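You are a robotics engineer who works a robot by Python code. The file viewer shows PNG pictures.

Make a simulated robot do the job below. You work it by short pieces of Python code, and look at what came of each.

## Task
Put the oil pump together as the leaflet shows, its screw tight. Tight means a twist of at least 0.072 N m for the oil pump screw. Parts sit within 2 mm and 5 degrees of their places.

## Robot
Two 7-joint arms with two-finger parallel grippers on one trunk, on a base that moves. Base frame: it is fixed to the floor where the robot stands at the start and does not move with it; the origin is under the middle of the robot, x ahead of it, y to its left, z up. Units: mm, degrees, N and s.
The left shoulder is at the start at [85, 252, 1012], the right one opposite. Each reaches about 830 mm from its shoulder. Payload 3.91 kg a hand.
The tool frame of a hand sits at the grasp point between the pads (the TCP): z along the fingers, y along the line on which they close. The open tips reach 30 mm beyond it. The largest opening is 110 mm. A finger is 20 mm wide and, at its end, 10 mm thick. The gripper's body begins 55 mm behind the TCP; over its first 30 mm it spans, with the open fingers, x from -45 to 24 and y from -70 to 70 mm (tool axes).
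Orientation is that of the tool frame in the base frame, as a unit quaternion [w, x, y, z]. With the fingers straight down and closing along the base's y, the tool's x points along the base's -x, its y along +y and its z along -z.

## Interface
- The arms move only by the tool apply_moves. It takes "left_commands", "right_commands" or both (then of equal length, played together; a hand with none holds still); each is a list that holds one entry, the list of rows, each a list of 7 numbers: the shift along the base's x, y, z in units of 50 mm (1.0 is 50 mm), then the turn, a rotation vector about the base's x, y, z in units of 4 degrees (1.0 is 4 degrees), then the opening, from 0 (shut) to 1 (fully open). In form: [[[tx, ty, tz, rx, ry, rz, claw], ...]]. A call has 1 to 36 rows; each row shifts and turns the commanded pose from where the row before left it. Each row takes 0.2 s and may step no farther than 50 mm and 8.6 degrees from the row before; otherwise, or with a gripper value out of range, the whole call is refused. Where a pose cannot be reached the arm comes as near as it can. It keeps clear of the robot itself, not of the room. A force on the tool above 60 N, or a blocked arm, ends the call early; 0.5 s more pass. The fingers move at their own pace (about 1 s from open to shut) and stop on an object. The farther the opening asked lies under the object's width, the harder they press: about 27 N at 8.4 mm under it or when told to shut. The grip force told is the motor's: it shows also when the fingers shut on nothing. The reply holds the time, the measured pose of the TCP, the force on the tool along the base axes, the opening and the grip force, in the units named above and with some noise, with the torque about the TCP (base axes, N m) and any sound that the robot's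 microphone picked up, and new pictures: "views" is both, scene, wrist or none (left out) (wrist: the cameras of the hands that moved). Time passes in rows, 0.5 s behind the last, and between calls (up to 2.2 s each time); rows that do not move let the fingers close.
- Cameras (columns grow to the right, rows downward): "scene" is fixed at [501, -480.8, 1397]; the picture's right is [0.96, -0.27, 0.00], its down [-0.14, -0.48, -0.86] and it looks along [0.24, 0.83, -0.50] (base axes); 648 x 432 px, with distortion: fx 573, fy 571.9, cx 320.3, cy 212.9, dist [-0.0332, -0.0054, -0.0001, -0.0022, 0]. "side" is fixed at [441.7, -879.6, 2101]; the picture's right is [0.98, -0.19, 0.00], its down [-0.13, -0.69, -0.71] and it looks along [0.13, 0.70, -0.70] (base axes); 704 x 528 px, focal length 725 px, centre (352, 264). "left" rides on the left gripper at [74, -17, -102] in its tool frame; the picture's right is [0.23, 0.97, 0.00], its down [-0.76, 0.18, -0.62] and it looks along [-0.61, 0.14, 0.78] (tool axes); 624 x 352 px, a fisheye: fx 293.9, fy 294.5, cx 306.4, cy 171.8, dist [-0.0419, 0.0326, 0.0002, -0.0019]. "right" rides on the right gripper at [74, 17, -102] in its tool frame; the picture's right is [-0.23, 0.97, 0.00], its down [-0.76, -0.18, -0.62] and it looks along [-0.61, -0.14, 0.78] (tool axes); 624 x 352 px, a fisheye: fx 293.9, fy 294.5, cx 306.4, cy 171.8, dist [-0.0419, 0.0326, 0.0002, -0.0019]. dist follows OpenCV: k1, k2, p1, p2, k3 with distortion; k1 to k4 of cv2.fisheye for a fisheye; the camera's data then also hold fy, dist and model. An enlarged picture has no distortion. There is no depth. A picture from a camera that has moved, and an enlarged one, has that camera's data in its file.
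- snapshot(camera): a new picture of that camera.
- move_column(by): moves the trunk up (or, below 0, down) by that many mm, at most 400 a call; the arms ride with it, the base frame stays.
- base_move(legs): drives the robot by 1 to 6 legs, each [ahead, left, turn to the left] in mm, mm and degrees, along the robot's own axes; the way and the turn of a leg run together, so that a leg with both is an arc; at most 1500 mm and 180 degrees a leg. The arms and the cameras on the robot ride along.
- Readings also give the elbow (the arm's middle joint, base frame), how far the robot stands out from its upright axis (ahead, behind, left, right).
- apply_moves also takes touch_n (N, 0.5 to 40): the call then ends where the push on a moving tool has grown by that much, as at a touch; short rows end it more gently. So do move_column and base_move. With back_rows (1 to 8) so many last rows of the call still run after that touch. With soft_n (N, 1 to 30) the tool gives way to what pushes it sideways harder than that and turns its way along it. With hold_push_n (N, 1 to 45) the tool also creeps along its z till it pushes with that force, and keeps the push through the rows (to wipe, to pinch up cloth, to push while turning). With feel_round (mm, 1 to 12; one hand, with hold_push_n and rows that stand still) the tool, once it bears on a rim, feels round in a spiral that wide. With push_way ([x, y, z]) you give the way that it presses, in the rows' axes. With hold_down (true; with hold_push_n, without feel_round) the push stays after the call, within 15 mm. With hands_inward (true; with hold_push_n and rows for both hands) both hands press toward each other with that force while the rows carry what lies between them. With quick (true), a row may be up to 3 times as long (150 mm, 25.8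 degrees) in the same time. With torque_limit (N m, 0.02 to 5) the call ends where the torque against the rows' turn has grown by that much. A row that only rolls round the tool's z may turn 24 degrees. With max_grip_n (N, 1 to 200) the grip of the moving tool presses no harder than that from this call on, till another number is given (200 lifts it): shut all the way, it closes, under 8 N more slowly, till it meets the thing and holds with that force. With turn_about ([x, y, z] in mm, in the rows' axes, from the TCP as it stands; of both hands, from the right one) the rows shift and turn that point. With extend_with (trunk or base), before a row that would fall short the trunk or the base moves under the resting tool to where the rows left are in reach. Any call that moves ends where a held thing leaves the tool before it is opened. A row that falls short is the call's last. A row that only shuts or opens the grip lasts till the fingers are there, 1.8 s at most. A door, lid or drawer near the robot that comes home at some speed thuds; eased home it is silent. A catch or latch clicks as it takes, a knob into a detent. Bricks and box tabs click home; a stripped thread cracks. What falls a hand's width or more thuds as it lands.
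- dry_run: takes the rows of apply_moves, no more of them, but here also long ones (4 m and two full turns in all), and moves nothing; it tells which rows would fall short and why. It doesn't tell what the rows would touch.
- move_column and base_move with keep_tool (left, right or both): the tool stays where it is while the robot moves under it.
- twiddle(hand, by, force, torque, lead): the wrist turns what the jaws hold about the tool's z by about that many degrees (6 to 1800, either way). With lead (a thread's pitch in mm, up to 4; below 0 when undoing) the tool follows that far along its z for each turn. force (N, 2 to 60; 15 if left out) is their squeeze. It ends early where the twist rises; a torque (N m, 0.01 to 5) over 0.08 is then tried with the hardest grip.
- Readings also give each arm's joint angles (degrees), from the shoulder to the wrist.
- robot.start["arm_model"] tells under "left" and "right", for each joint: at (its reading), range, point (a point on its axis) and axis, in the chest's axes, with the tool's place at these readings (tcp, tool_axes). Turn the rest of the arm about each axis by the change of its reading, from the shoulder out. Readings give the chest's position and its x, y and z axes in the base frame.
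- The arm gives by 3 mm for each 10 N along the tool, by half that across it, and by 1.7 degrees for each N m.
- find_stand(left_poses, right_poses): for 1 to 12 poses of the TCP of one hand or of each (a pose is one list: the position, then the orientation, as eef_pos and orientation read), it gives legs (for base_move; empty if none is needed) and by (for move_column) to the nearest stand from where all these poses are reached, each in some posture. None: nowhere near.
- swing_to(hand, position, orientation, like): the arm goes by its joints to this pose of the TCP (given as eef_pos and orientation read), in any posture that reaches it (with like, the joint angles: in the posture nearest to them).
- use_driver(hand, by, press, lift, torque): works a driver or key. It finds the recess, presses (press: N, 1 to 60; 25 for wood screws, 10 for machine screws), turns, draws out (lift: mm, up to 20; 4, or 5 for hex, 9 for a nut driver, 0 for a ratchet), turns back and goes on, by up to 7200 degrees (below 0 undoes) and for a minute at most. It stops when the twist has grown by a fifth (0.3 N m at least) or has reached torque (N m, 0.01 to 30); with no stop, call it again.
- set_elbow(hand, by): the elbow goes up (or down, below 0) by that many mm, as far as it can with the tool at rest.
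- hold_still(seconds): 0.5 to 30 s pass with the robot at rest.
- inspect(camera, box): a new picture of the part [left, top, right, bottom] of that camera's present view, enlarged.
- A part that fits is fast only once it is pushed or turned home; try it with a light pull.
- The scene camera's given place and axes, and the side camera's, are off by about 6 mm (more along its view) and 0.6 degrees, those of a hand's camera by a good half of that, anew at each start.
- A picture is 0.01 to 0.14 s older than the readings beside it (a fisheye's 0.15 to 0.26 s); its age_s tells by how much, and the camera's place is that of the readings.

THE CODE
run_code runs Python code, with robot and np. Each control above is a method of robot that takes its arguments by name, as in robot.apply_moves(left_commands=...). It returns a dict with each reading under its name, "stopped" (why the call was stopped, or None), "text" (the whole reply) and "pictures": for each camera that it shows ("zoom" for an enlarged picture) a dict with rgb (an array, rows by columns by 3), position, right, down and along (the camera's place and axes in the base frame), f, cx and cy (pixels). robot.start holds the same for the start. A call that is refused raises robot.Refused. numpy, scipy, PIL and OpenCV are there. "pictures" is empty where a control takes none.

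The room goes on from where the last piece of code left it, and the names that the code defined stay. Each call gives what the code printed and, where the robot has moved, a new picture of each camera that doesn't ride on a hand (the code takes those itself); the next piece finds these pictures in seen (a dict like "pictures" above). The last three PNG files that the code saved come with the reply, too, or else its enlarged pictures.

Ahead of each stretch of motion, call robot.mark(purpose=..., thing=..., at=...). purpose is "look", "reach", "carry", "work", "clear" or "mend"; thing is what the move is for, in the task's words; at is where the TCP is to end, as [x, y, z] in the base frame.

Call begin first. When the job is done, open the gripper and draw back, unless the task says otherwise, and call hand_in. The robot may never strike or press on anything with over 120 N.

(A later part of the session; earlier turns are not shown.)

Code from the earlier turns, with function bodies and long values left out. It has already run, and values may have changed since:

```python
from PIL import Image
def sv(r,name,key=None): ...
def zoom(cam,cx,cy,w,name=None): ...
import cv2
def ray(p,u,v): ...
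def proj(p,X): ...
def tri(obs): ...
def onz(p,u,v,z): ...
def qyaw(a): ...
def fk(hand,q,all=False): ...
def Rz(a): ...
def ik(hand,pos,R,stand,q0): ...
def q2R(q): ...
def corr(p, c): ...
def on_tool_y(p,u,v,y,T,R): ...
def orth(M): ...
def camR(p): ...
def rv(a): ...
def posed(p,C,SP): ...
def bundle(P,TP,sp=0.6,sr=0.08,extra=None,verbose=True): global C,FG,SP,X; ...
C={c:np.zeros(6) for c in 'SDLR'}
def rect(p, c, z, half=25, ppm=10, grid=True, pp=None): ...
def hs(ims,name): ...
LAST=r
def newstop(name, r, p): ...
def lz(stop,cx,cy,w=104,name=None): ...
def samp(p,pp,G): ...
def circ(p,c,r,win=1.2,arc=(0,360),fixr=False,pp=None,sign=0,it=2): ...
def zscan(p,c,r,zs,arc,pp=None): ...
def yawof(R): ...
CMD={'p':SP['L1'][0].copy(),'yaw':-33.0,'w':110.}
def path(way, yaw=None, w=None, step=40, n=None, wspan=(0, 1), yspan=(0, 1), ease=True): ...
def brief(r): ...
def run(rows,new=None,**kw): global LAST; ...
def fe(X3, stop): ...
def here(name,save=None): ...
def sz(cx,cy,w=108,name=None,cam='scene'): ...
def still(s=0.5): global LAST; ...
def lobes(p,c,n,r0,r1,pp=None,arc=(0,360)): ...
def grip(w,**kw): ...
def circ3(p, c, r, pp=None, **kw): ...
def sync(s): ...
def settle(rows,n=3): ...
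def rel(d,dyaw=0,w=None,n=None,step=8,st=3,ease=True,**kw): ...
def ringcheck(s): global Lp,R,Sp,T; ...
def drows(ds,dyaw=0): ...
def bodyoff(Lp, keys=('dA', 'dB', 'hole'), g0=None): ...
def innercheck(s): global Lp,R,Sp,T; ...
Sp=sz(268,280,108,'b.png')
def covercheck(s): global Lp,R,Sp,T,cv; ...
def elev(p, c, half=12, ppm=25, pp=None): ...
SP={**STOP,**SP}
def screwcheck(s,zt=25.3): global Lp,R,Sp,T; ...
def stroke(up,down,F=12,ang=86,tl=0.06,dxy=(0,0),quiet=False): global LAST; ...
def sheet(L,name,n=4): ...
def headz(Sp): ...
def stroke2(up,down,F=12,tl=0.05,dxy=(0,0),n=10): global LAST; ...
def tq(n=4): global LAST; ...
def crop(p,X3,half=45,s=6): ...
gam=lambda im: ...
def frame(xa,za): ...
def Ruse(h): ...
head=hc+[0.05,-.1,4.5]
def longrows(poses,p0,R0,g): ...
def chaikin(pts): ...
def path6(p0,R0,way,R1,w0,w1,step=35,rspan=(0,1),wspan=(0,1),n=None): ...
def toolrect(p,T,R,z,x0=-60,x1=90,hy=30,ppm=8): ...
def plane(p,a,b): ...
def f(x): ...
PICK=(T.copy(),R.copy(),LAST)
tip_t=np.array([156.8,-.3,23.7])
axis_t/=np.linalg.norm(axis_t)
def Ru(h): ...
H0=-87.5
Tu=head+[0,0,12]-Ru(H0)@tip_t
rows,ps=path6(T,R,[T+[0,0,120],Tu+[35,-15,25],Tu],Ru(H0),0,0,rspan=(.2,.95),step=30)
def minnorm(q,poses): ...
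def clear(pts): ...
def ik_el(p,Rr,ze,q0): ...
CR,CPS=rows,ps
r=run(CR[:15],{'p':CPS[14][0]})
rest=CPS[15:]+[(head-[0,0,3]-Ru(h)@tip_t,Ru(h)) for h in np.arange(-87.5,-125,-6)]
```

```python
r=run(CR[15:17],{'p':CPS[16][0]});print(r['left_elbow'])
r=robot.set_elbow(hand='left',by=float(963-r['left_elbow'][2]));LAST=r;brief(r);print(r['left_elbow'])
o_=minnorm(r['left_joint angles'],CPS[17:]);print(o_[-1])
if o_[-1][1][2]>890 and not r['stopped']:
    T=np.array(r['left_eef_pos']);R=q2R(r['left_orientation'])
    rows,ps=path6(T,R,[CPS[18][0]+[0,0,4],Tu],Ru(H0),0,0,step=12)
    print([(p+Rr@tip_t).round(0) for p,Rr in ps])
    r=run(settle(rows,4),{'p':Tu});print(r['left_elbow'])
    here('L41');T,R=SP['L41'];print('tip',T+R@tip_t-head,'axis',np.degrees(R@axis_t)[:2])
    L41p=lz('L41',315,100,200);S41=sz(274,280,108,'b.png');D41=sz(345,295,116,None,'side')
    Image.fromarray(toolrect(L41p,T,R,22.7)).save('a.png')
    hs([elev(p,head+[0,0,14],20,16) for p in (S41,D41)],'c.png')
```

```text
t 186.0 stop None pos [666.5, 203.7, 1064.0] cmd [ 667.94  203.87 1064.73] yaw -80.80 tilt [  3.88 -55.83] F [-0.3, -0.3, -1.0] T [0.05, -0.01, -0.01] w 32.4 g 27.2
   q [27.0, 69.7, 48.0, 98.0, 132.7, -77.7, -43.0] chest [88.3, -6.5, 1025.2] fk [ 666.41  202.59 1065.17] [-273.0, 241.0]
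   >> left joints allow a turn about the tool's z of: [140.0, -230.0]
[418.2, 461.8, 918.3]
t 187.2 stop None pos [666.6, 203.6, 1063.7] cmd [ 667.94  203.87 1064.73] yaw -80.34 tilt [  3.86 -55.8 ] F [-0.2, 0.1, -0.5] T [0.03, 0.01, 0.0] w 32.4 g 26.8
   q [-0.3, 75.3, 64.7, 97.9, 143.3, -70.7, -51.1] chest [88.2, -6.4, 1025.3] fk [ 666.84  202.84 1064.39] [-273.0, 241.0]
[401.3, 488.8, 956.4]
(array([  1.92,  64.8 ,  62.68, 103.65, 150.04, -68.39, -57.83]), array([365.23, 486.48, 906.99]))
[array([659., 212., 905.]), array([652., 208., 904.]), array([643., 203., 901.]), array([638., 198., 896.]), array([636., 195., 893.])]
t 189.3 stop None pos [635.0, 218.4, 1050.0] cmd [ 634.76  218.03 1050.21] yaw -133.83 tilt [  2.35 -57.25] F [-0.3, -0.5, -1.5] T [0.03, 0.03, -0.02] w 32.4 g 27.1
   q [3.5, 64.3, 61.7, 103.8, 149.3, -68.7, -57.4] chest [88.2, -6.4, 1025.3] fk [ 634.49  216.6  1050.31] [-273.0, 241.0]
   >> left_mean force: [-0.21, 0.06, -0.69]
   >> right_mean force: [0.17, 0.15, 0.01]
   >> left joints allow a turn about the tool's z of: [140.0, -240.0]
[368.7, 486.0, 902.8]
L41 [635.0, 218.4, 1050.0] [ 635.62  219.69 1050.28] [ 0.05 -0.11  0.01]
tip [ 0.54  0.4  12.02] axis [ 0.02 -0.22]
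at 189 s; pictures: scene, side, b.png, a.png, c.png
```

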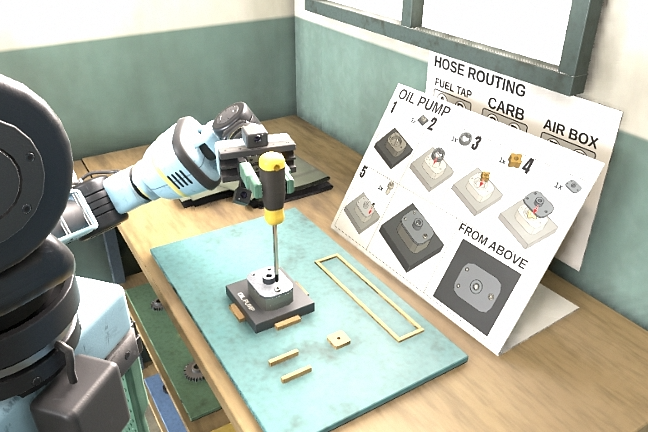

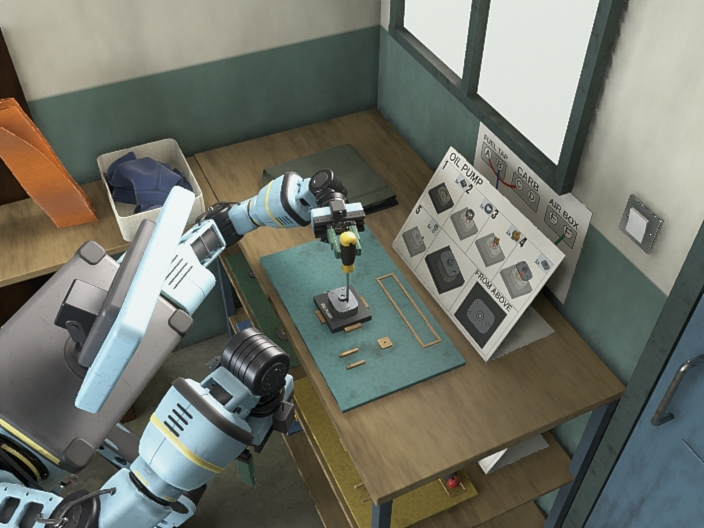

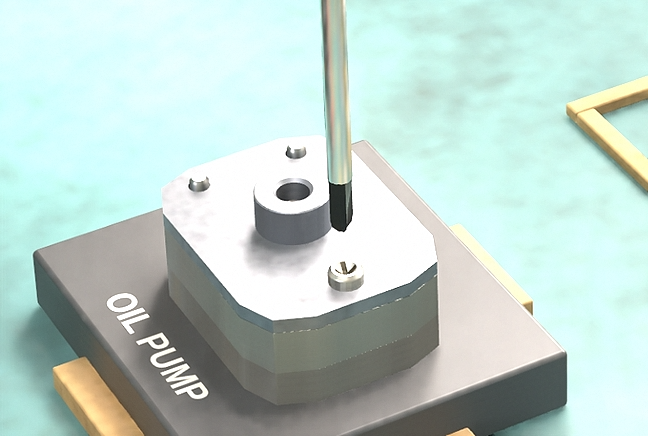

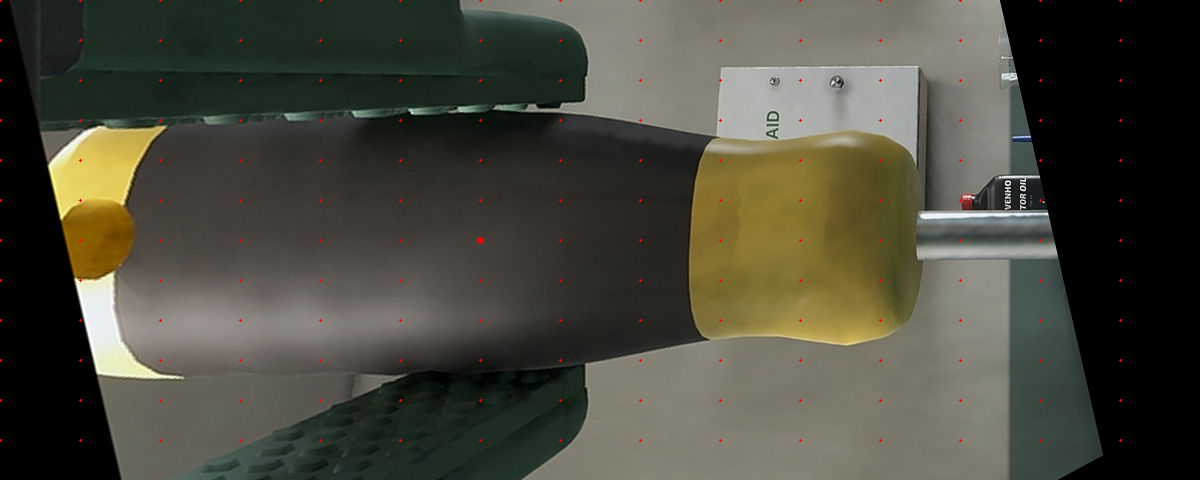

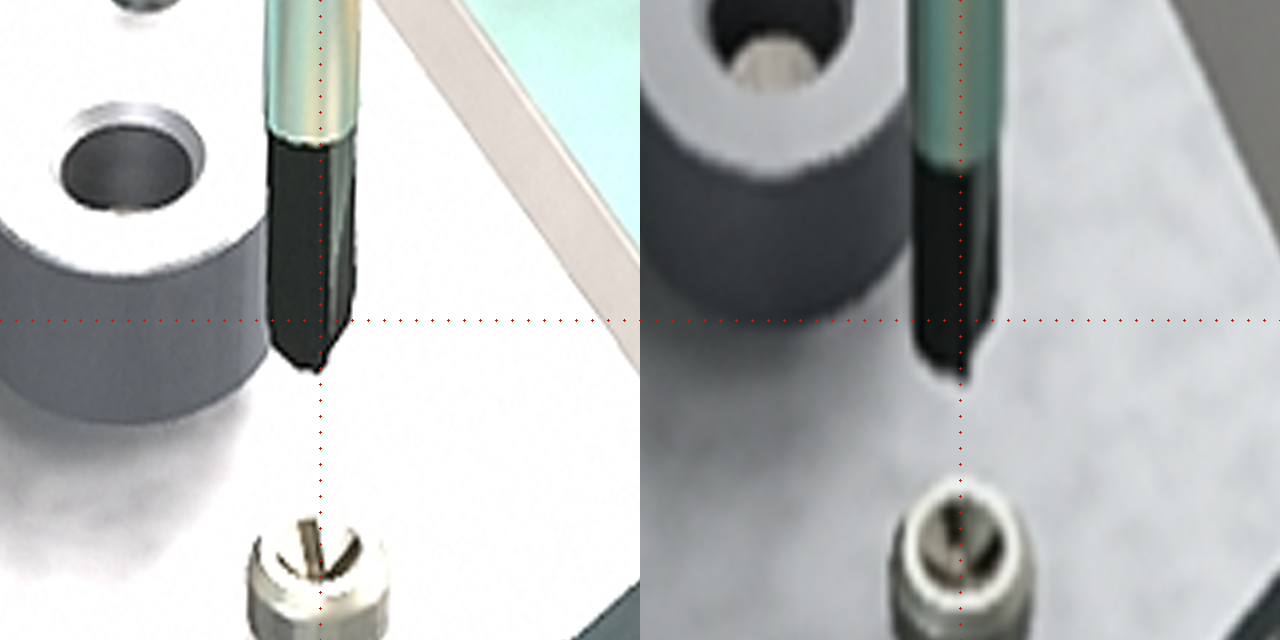

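```python
CMD['p']=SP['L41'][0].copy();CMD['w']=0
robot.mark(purpose='work',thing='oil pump screw',at=list(map(float,CMD['p']+[.6,.8,-15])))
F0=np.array(LAST['left_mean force'])
rows,new=drows([[.4,.5,-3],[.2,.3,-3],[0,0,-2.5]]+[[0,0,-1.0]]*10)
r=run(settle(rows),new,touch_n=5);print(r['left_elbow'])
def drvcheck(s):
    global T,R,Sp,Dp
    here(s);T,R=SP[s];print('tip',T+R@tip_t-head,'axis',np.degrees(R@axis_t)[:2],'heading',np.degrees(np.arctan2(R[1,2],R[0,2])))
    Sp=sz(274,280,108);Dp=sz(345,295,116,None,'side')
    hs([elev(p,head+[0,0,5],14,22) for p in (Sp,Dp)],'c.png')
drvcheck('L42')
```

```text
t 192.1 stop stopped in row 11 (left hand): the force on the tool changed by as much as was asked; the commanded pose now lies on the row's line, as far along as the tool got pos [636.1, 217.8, 1038.3] cmd [ 635.91  219.85 1031.64] yaw -133.85 tilt [  2.29 -57.25] F [0.4, -0.5, -0.2] T [-0.02, -0.02, -0.02] w 32.4 g 26.9
   q [3.9, 63.3, 60.0, 103.5, 149.0, -68.9, -59.0] chest [88.2, -6.4, 1025.3] fk [ 636.82  217.39 1037.61] [-273.0, 241.0]
   >> left joints allow a turn about the tool's z of: [140.0, -240.0]
   >> stopped in row 11 (left hand): the force on the tool changed by as much as was asked; the commanded pose now lies on the row's line, as far along as the tool got
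[364.6, 484.4, 898.0]
L42 [636.1, 217.8, 1038.3] [ 636.21  217.81 1038.04] [-0.01  0.06 -0.03]
tip [ 1.46 -0.91  0.06] axis [ 0.05 -0.25] heading -87.69204402008282
at 192 s; pictures: scene, side, c.png
```

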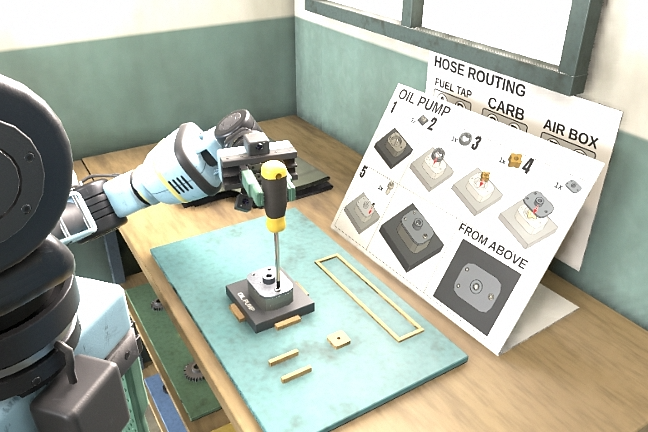

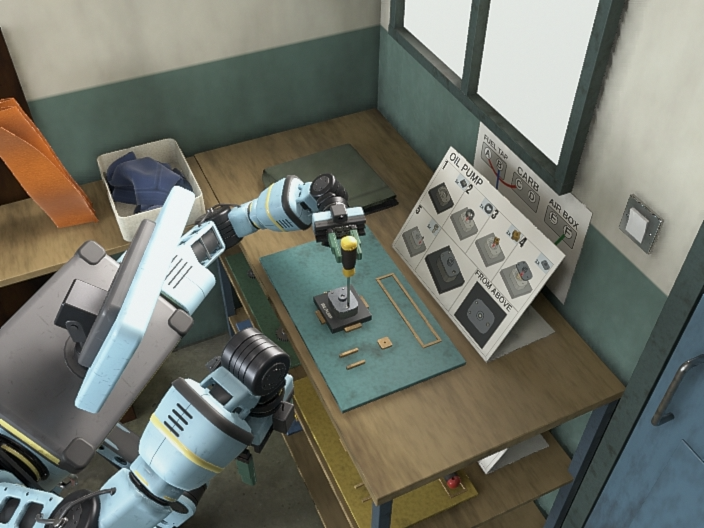

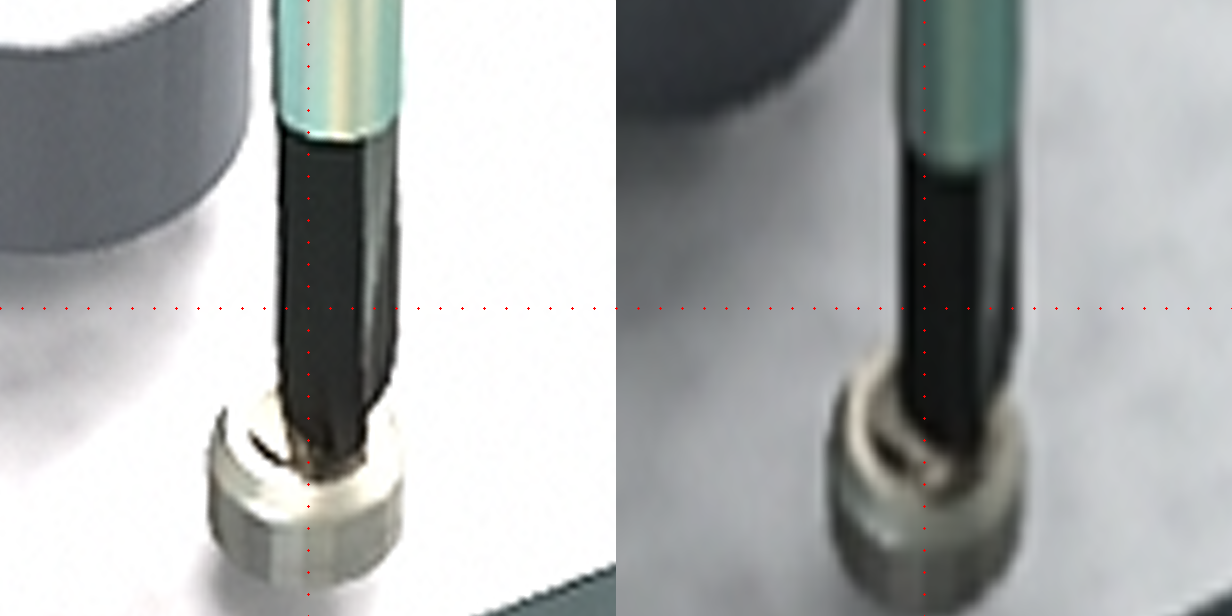

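```python
CMD['p']=SP['L42'][0].copy()
rows,new=drows([[-.65,.65,.15],[-.65,.65,0],[0,0,0]]+[[0,0,-.7]]*10)
r=run(settle(rows),new,touch_n=6);print(r['left_elbow'])
drvcheck('L43')
```

```text
t 194.8 stop stopped in row 11 (left hand): the force on the tool changed by as much as was asked; the commanded pose now lies on the row's line, as far along as the tool got pos [634.3, 219.9, 1035.8] cmd [ 634.85  219.11 1031.32] yaw 173.04 tilt [  2.35 -57.25] F [0.4, -0.7, -0.3] T [-0.11, -0.1, -0.02] w 32.4 g 26.7
   q [4.1, 62.6, 60.0, 103.8, 148.8, -69.2, -59.1] chest [88.2, -6.5, 1025.3] fk [ 634.74  218.54 1035.52] [-273.0, 241.0]
   >> left joints allow a turn about the tool's z of: [140.0, -240.0]
   >> stopped in row 11 (left hand): the force on the tool changed by as much as was asked; the commanded pose now lies on the row's line, as far along as the tool got
[362.4, 485.2, 894.8]
L43 [634.3, 219.9, 1035.8] [ 634.28  219.03 1035.4 ] [-0.01 -0.16  0.08]
tip [ 0.08  0.29 -2.44] axis [ 0.23 -0.41] heading -87.68993229703898
at 195 s; pictures: scene, side, c.png
```

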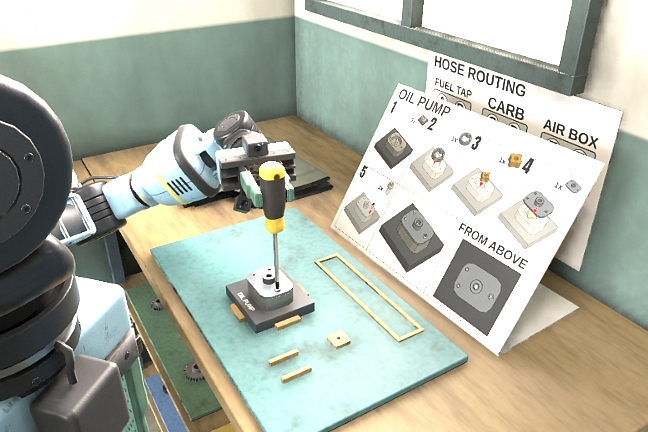

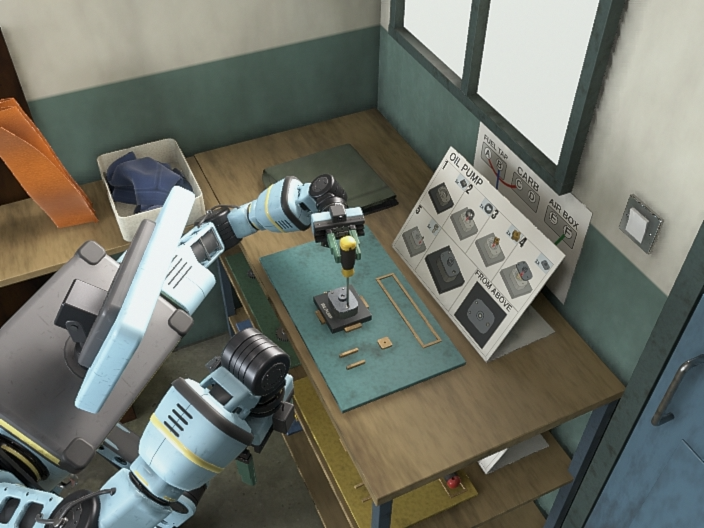

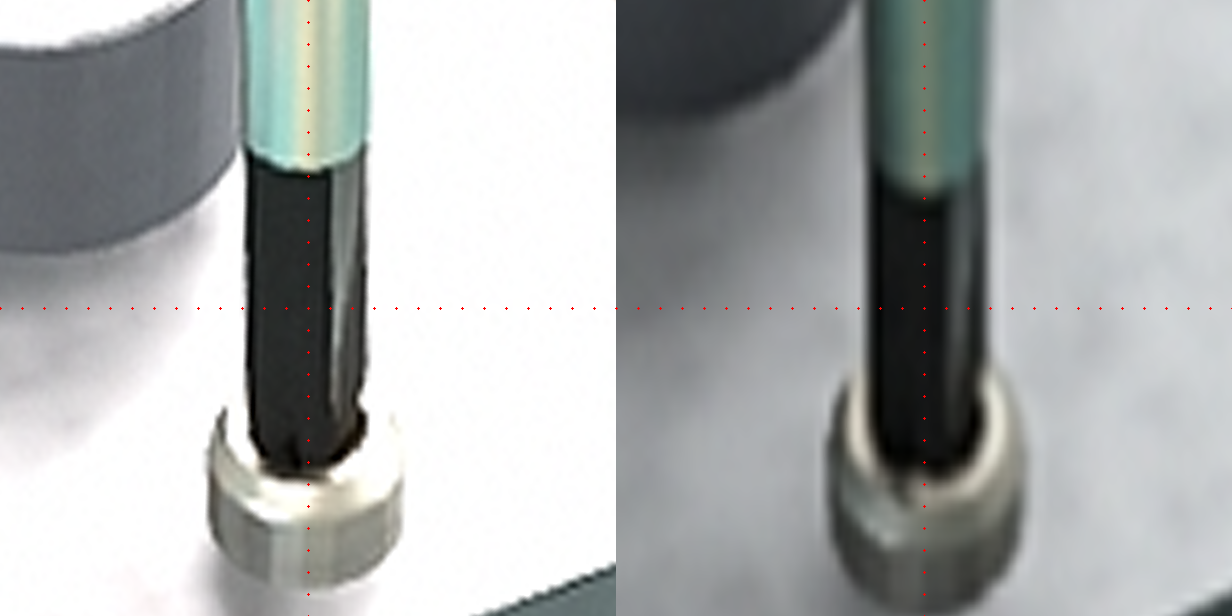

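```python
def tscrew(r):
    R=q2R(r['left_orientation']);u=R@tip_t;u/=np.linalg.norm(u);return float(np.array(r['left_ft_torque'])@u/u[2])
def hd(r):
    R=q2R(r['left_orientation']);return float(np.degrees(np.arctan2(R[1,2],R[0,2])))
def rep(r): print('heading %.2f twist %.3f'%(hd(r),tscrew(r)),'F',r.get('left_mean force',r['left_wrist_force']),'T',r['left_ft_torque'],'pos',r['left_eef_pos'],'elbow',r['left_elbow'],r['stopped'],[l for l in r['text'].split('\n') if not l.startswith(('time_s','left','right_','trunk','robot x','stands','chest','stopped'))])
r=robot.apply_moves(left_commands=[[[0,0,-.7/50,0,0,0,0]]*2+[[0]*7]*2]);LAST=r;rep(r)
def turn(a,n,tl=0.13,dz=0):
    global LAST
    R=q2R(LAST['left_orientation'])
    LAST=robot.apply_moves(left_commands=[[[0,0,dz/n/50,0,0,-a/n/4,0]]*n],turn_about=list(map(float,R@tip_t)),torque_limit=tl);rep(LAST);return LAST
if 3<r['left_mean force'][2]<16: turn(8,8)
drvcheck('L44')
```

```text
heading -87.71 twist -0.030 F [1.06, -1.04, 4.13] T [-0.28, -0.15, -0.01] pos [634.3, 220.3, 1035.7] elbow [362.0, 485.4, 894.0] None []
heading -95.84 twist 0.000 F [0.2, -1.5, 1.9] T [-0.06, -0.06, 0.01] pos [637.9, 218.2, 1035.0] elbow [393.8, 467.4, 892.3] None []
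L44 [637.9, 218.2, 1035.0] [ 637.13  219.39 1036.03] [ 0.11 -0.13 -0.03]
tip [-0.46  0.33 -2.62] axis [ 0.03 -0.19] heading -95.82824107327482
at 198 s; pictures: scene, side, c.png
```

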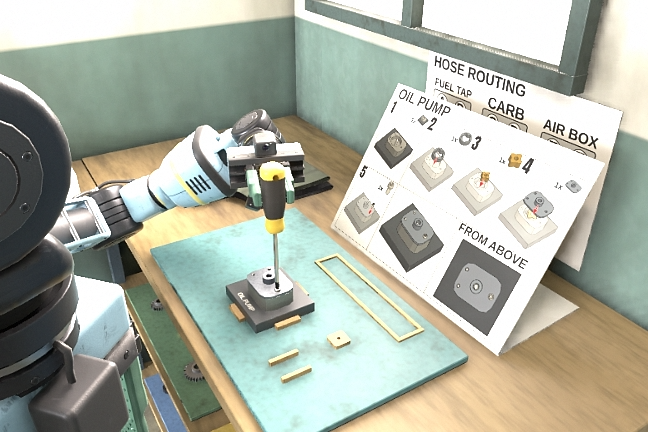

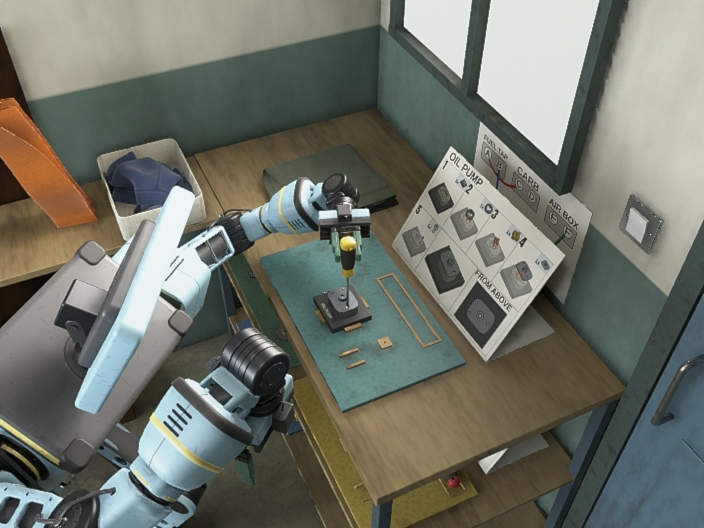

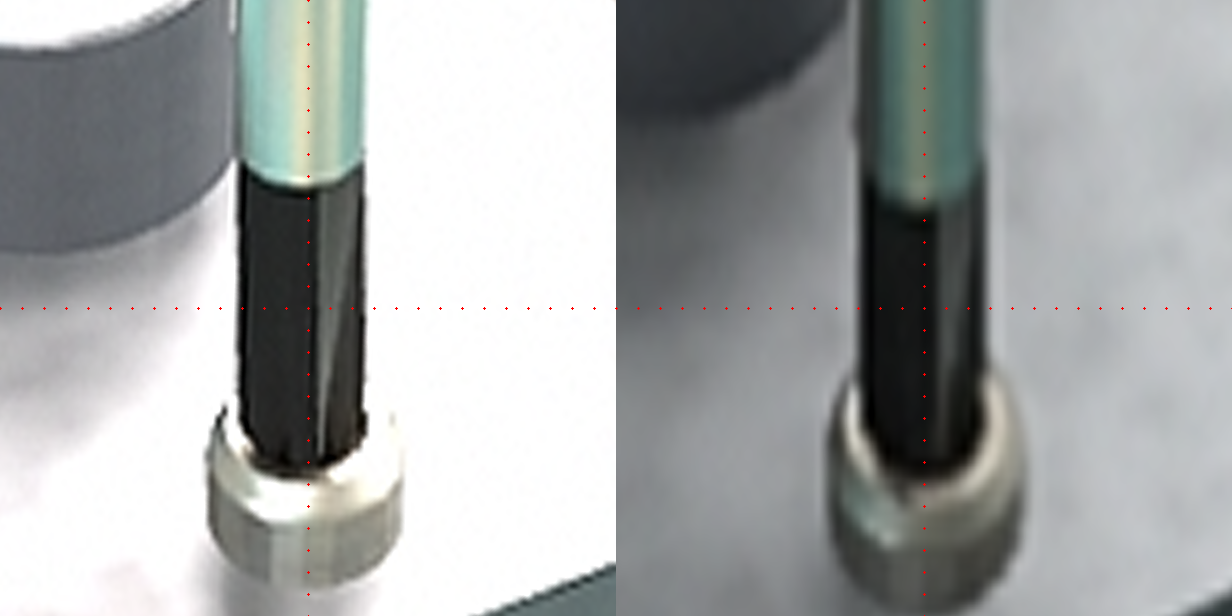

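```python
r=robot.set_elbow(hand='left',by=36.);LAST=r;rep(r);print(r['left_joint angles'])
if not r['stopped'] and r['left_elbow'][2]>912:
    dz=-float(np.clip((8-r['left_wrist_force'][2])*.28,0,2.2))
    r=robot.apply_moves(left_commands=[[[0,0,dz/2/50,0,0,0,0]]*2+[[0]*7]*2]);LAST=r;rep(r)
    if 3<r['left_mean force'][2]<16: turn(7,7)
drvcheck('L45')
```

```text
heading -95.79 twist 0.022 F [0.3, 0.3, 2.4] T [-0.09, -0.05, 0.03] pos [637.9, 217.9, 1035.0] elbow [379.2, 482.7, 923.0] None []
[2.4, 68.6, 56.7, 97.1, 157.0, -75.8, -66.1]
heading -95.73 twist -0.012 F [0.85, 0.47, 5.96] T [-0.15, -0.07, 0.0] pos [637.8, 218.1, 1034.9] elbow [382.8, 479.1, 911.2] None []
heading -102.34 twist 0.039 F [0.9, -2.1, 5.5] T [-0.17, -0.04, 0.05] pos [642.2, 219.1, 1034.6] elbow [410.9, 459.8, 898.6] None []
L45 [642.2, 219.1, 1034.6] [ 640.63  219.23 1035.53] [-0.01 -0.12  0.1 ]
tip [ 0.89  0.5  -2.99] axis [ 0.03 -0.41] heading -102.39040145161137
at 201 s; pictures: scene, side, c.png
```

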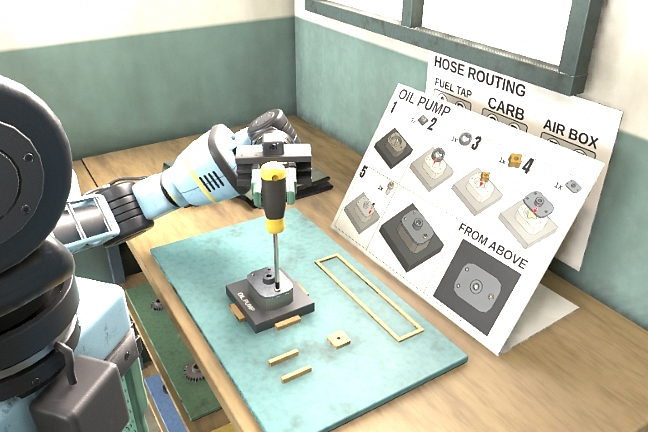

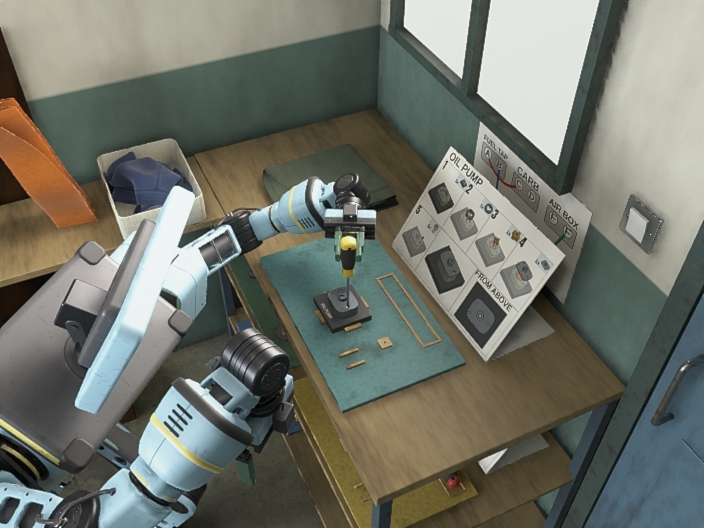

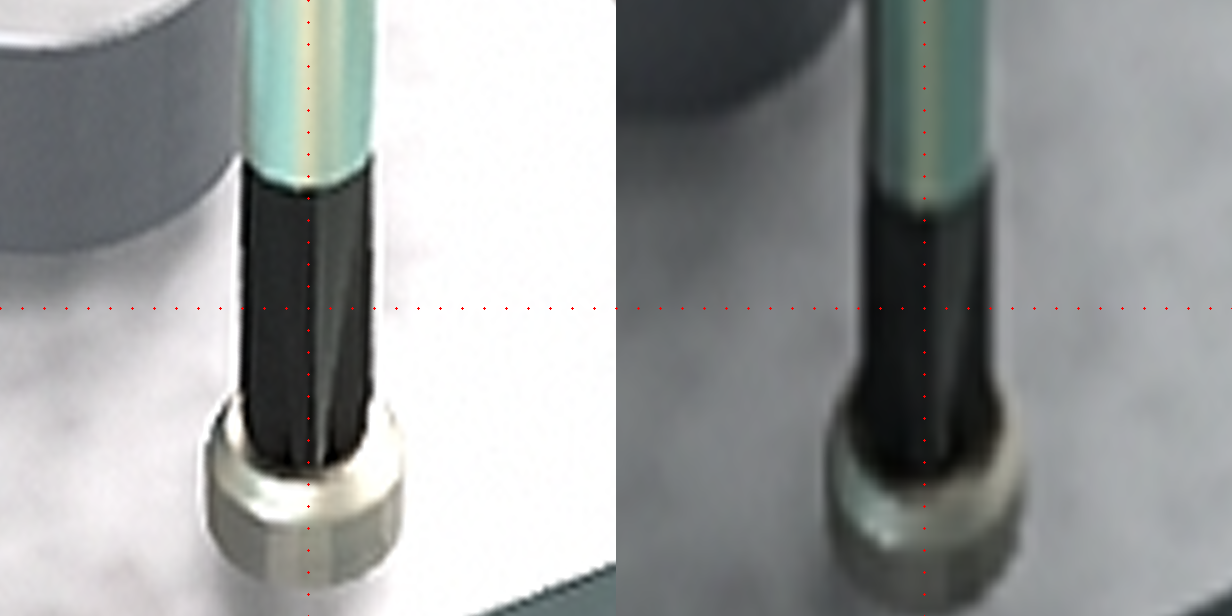

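```python
Lq=lz('L45',315,100,200)
Image.fromarray(np.vstack([toolrect(L41p,*SP['L41'],22.7,hy=20),toolrect(Lq,T,R,22.7,hy=20)])).save('a.png')
Se=sz(135,215,150);pp=posed(Se,C,SP);el=np.array(LAST['left_elbow']);im=Se['rgb'].copy()
u,v=proj(pp,el);k=Se['f']/((el-pp['position'])@pp['along'])
for rr in (40,50,60,70): cv2.circle(im,(int(u),int(v)),int(rr*k),(255,0,0),1)
Image.fromarray(im).save('b.png');print(LAST['left_joint angles'])
De=sz(240,230,116,None,'side');pp=posed(De,C,SP);im=De['rgb'].copy();u,v=proj(pp,el);k=De['f']/((el-pp['position'])@pp['along'])
for rr in (40,50,60,70): cv2.circle(im,(int(u),int(v)),int(rr*k),(255,0,0),1)
Image.fromarray(im).save('c.png')
```

```text
[24.1, 66.6, 42.6, 91.5, 152.4, -86.1, -61.4]
at 201 s; pictures: a.png, b.png, c.png
```

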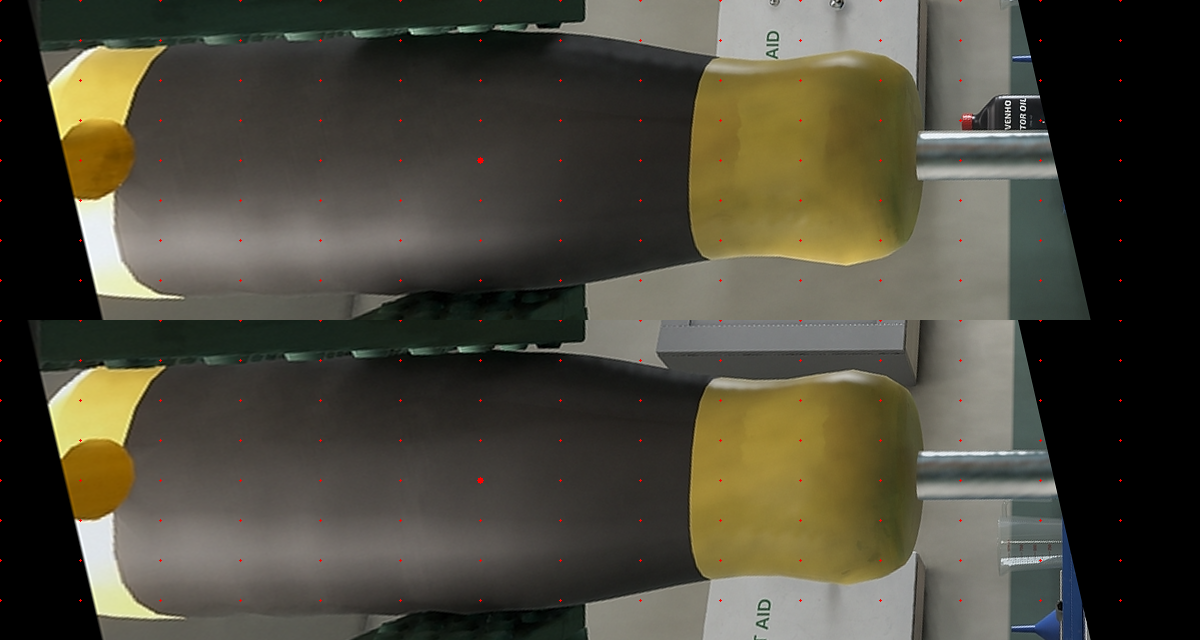

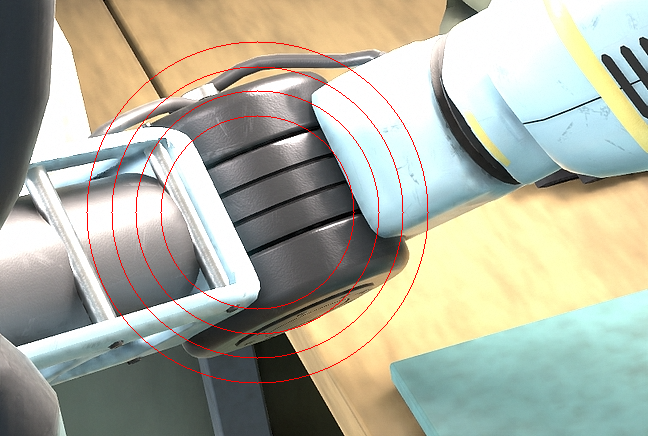

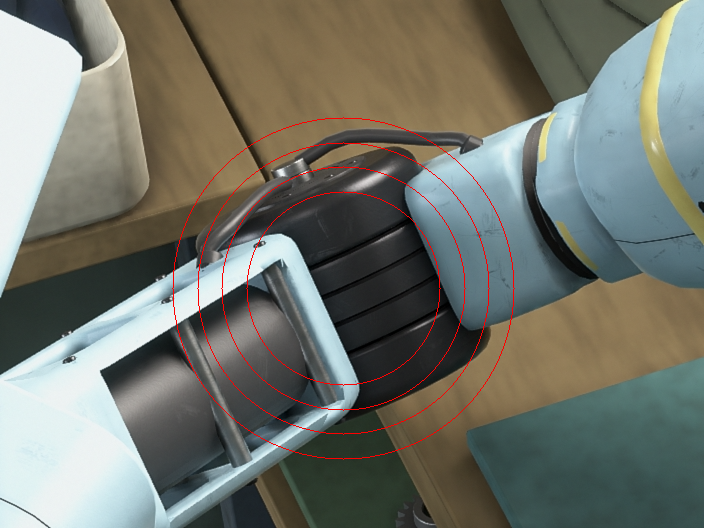

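```python
r=robot.set_elbow(hand='left',by=40.);LAST=r;rep(r);print(r['left_joint angles'])
if not r['stopped'] and r['left_elbow'][2]>920:
    turn(13,5,tl=0.10,dz=-.8)
    for i in range(4):
        LAST=robot.hold_still(seconds=.5);rep(LAST)
drvcheck('L46')
```

```text
heading -102.40 twist 0.044 F [-0.7, 0.1, 5.6] T [-0.2, 0.0, 0.05] pos [641.9, 219.0, 1034.5] elbow [399.0, 481.2, 937.2] None []
[5.4, 72.7, 50.6, 91.5, 162.0, -82.4, -70.5]
heading -107.61 twist 0.045 F [-0.8, 0.5, 1.8] T [-0.04, -0.02, 0.05] pos [643.9, 219.3, 1034.4] elbow [414.4, 470.3, 945.5] stopped in row 3 (left hand): the torque grew by the amount asked; the commanded pose is now the measured one []
heading -107.77 twist 0.048 F [0.16, 0.02, 0.47] T [0.03, -0.02, 0.05] pos [644.0, 219.1, 1034.4] elbow [414.4, 470.3, 945.5] None []
heading -107.83 twist 0.064 F [-0.18, -0.02, 0.34] T [-0.03, -0.03, 0.07] pos [644.0, 219.1, 1034.4] elbow [414.4, 470.3, 945.5] None []
heading -107.72 twist 0.009 F [0.07, 0.2, 0.21] T [0.02, -0.01, 0.01] pos [644.0, 219.1, 1034.4] elbow [414.4, 470.3, 945.5] None []
heading -107.77 twist 0.047 F [0.39, 0.13, 0.17] T [-0.01, -0.02, 0.05] pos [644.0, 219.2, 1034.4] elbow [414.4, 470.3, 945.5] None []
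L46 [644.0, 219.2, 1034.4] [ 642.75  219.53 1035.51] [-0.02 -0.11 -0.06]
tip [ 0.68  0.97 -3.06] axis [-0.01 -0.52] heading -107.7386410650827
at 206 s; pictures: scene, side, c.png
```

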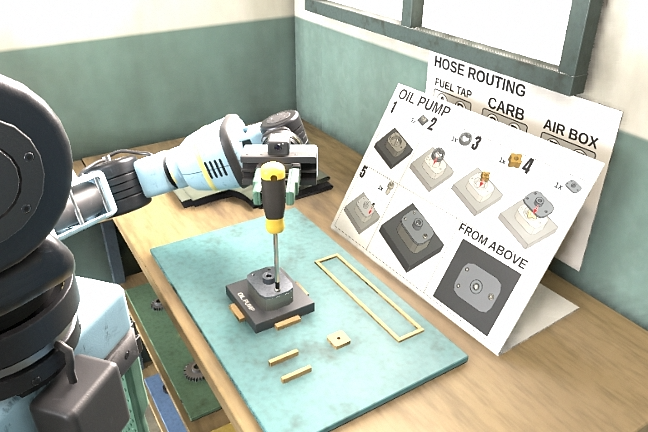

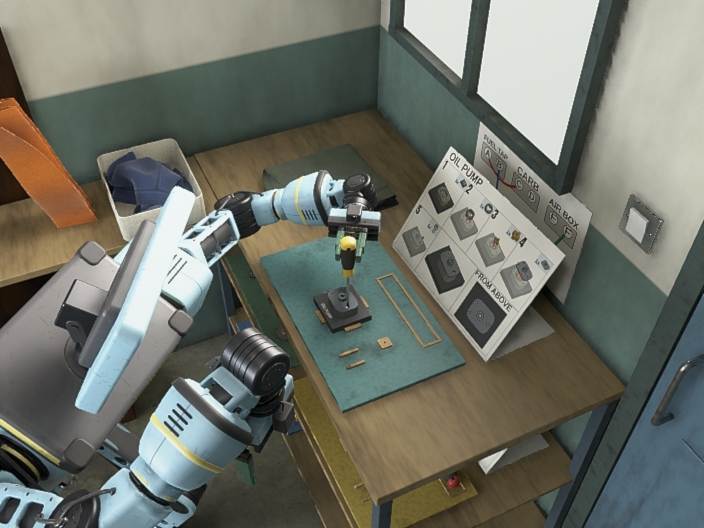

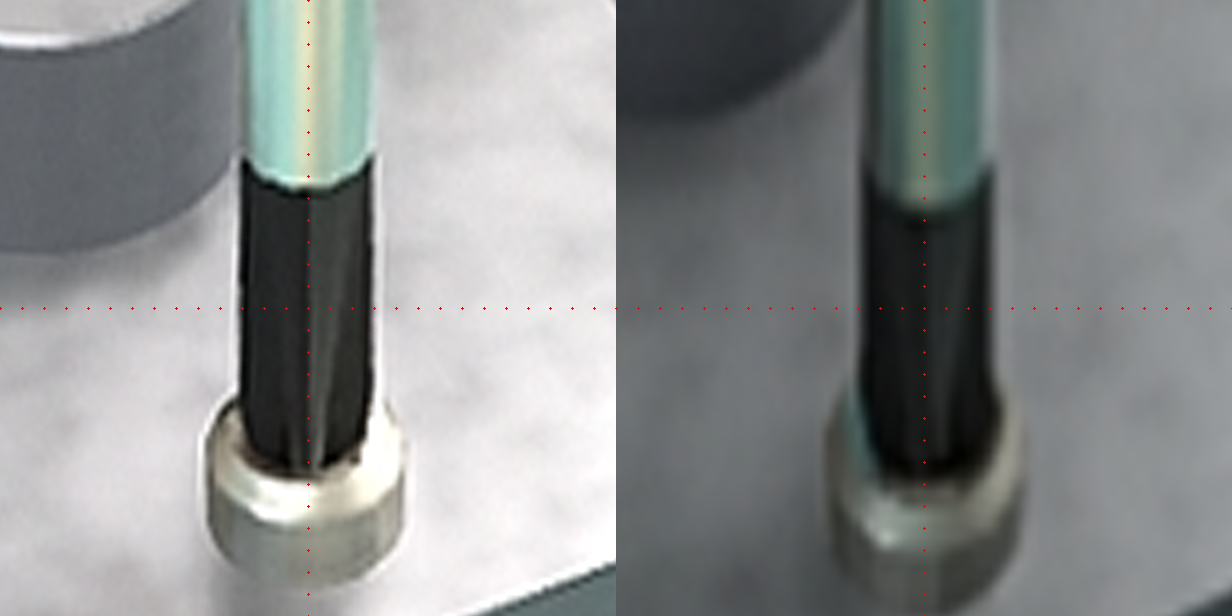

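```python
R=q2R(LAST['left_orientation'])
rows=[[0,0,-1.1/50,0,0,0,0]]*2+[[0,0,0,0,0,-.75/4,0]]*4
LAST=robot.apply_moves(left_commands=[rows],turn_about=list(map(float,R@tip_t)),torque_limit=0.15);rep(LAST)
for i in range(4):
    LAST=robot.hold_still(seconds=.5);rep(LAST)
drvcheck('L47')
```

```text
heading -110.73 twist 0.185 F [0.0, -0.2, 3.7] T [-0.13, 0.08, 0.18] pos [645.7, 219.3, 1035.8] elbow [429.3, 460.0, 937.6] None []
heading -110.62 twist 0.143 F [-0.41, -0.19, 4.49] T [-0.16, 0.08, 0.14] pos [645.6, 219.3, 1035.8] elbow [429.3, 460.0, 937.6] None []
heading -110.80 twist 0.046 F [0.18, -0.39, 4.49] T [-0.19, 0.04, 0.05] pos [645.5, 219.3, 1035.8] elbow [427.8, 462.3, 935.7] None []
heading -110.80 twist 0.067 F [-0.34, -0.57, 4.38] T [-0.17, 0.04, 0.07] pos [645.5, 219.3, 1035.8] elbow [427.8, 462.3, 935.7] None []
heading -110.98 twist 0.067 F [-0.08, -0.15, 4.61] T [-0.04, 0.13, 0.05] pos [645.9, 219.1, 1035.8] elbow [427.9, 461.7, 937.4] None []
L47 [645.9, 219.1, 1035.8] [ 645.51  219.08 1035.29] [-0.03 -0.01 -0.07]
tip [ 1.02  0.83 -2.38] axis [-0.3  -0.62] heading -110.94413202559548
at 210 s; pictures: scene, side, c.png
```

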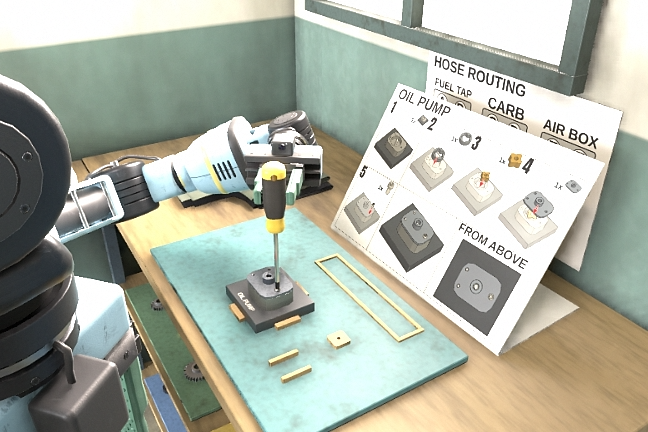

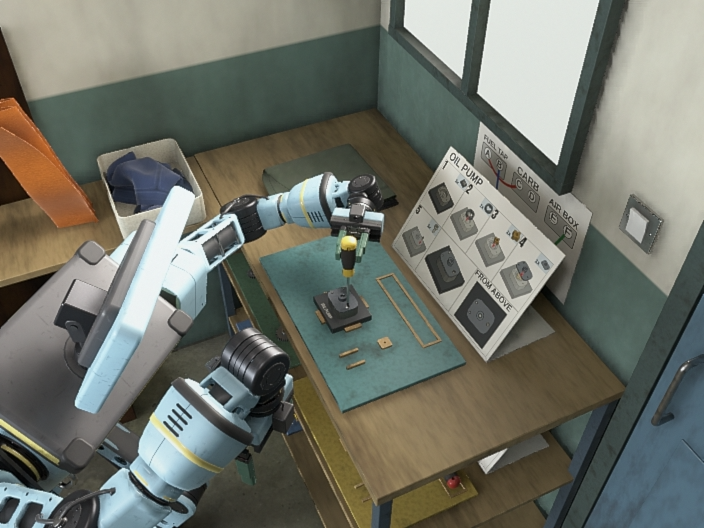

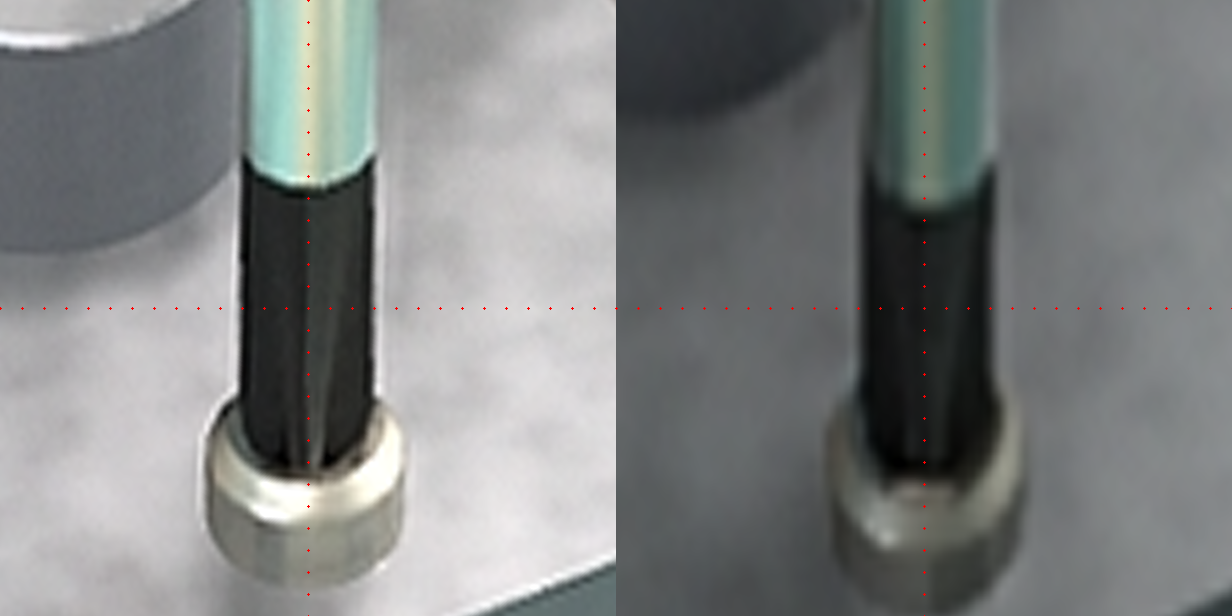

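```python
print([k for k in LAST if not k.startswith(('left_','right_'))])
T,R=SP['L47'];Tp,Rp,_=PICK
rows,ps=path6(T,R,[T+[0,0,45],T+[40,-15,50],Tp+[0,0,125],Tp+[0,0,7]],Rp,0,0,rspan=(.19,.83),step=30)
print(len(rows))
for (p,Rr),(q,el) in zip(ps,minnorm(LAST['left_joint angles'],ps)): print(p.round(0),'tip',(p+Rr@tip_t).round(0),'elbow',el.round(0),q.round(0))
print(robot.dry_run(left_commands=[rows])['text'])
```

```text
['stopped', 'text', 'time_s', 'trunk travel left (down, up)', 'robot x, y, heading', 'stands out', 'chest position', 'chest axes', 'pictures']
27
[ 646.  219. 1037.] tip [637. 196. 880.] elbow [428. 462. 940.] [ 25.  75.  33.  84. 163. -92. -70.]
[ 646.  219. 1041.] tip [637. 196. 884.] elbow [428. 462. 942.] [ 25.  76.  33.  84. 164. -92. -70.]
[ 646.  219. 1047.] tip [637. 196. 890.] elbow [429. 462. 945.] [ 26.  76.  33.  84. 164. -92. -69.]
[ 646.  219. 1055.] tip [637. 196. 899.] elbow [431. 462. 950.] [ 26.  77.  33.  84. 165. -92. -69.]
[ 647.  219. 1066.] tip [638. 196. 909.] elbow [433. 462. 957.] [ 26.  78.  33.  83. 166. -92. -68.]
[ 651.  217. 1076.] tip [643. 196. 920.] elbow [437. 462. 972.] [ 27.  81.  31.  82. 167. -91. -69.]
[ 663.  213. 1083.] tip [654. 198. 925.] elbow [442. 461. 998.] [ 27.  86.  27.  79. 170. -91. -71.]
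[ 676.  207. 1082.] tip [669. 202. 923.] elbow [ 446.  458. 1030.] [ 26.  92.  23.  76. 172. -91. -75.]
[ 690.  201. 1076.] tip [683. 209. 918.] elbow [ 451.  451. 1057.] [ 23.  97.  21.  74. 174. -90. -77.]
[ 703.  195. 1068.] tip [697. 219. 911.] elbow [ 456.  441. 1080.] [ 19. 102.  19.  72. 173. -89. -78.]
[ 717.  189. 1058.] tip [711. 230. 905.] elbow [ 462.  429. 1100.] [ 17. 106.  19.  70. 172. -88. -78.]
[ 730.  182. 1047.] tip [723. 242. 901.] elbow [ 468.  416. 1119.] [ 14. 110.  17.  69. 169. -86. -78.]
[ 743.  176. 1036.] tip [734. 254. 898.] elbow [ 474.  400. 1136.] [ 11. 115.  16.  68. 167. -84. -76.]
[ 756.  170. 1024.] tip [744. 265. 897.] elbow [ 480.  381. 1152.] [  9. 119.  15.  67. 164. -82. -74.]
[ 767.  164. 1010.] tip [752. 275. 897.] elbow [ 486.  362. 1166.] [  7. 124.  13.  66. 162. -79. -72.]
[777. 159. 995.] tip [758. 283. 898.] elbow [ 491.  342. 1177.] [  4. 128.  12.  66. 159. -77. -69.]
[784. 156. 979.] tip [760. 289. 897.] elbow [ 496.  322. 1185.] [  2. 131.  10.  66. 157. -74. -66.]
[788. 154. 963.] tip [760. 294. 896.] elbow [ 500.  304. 1191.] [  0. 135.   8.  67. 155. -72. -63.]
[791. 152. 947.] tip [759. 298. 893.] elbow [ 504.  288. 1195.] [ -1. 138.   6.  68. 153. -70. -60.]
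[792. 152. 933.] tip [757. 300. 889.] elbow [ 507.  275. 1197.] [ -3. 140.   5.  69. 151. -68. -57.]
[792. 152. 919.] tip [755. 302. 883.] elbow [ 510.  265. 1196.] [ -4. 142.   3.  70. 150. -66. -55.]
[792. 152. 907.] tip [753. 302. 875.] elbow [ 513.  259. 1194.] [ -6. 142.   3.  71. 150. -65. -54.]
[792. 152. 897.] tip [753. 302. 865.] elbow [ 515.  259. 1191.] [ -6. 142.   3.  71. 150. -64. -54.]
[792. 152. 888.] tip [753. 302. 857.] elbow [ 517.  258. 1188.] [ -7. 142.   3.  72. 149. -63. -54.]
[792. 152. 882.] tip [753. 302. 850.] elbow [ 519.  258. 1185.] [ -8. 142.   3.  72. 149. -62. -54.]
[792. 152. 878.] tip [753. 302. 846.] elbow [ 520.  258. 1184.] [ -8. 142.   3.  72. 149. -61. -54.]
[792. 152. 877.] tip [753. 302. 845.] elbow [ 520.  258. 1183.] [ -8. 142.   3.  72. 149. -61. -54.]
every row is in reach
at 210 s; pictures: scene, side
```

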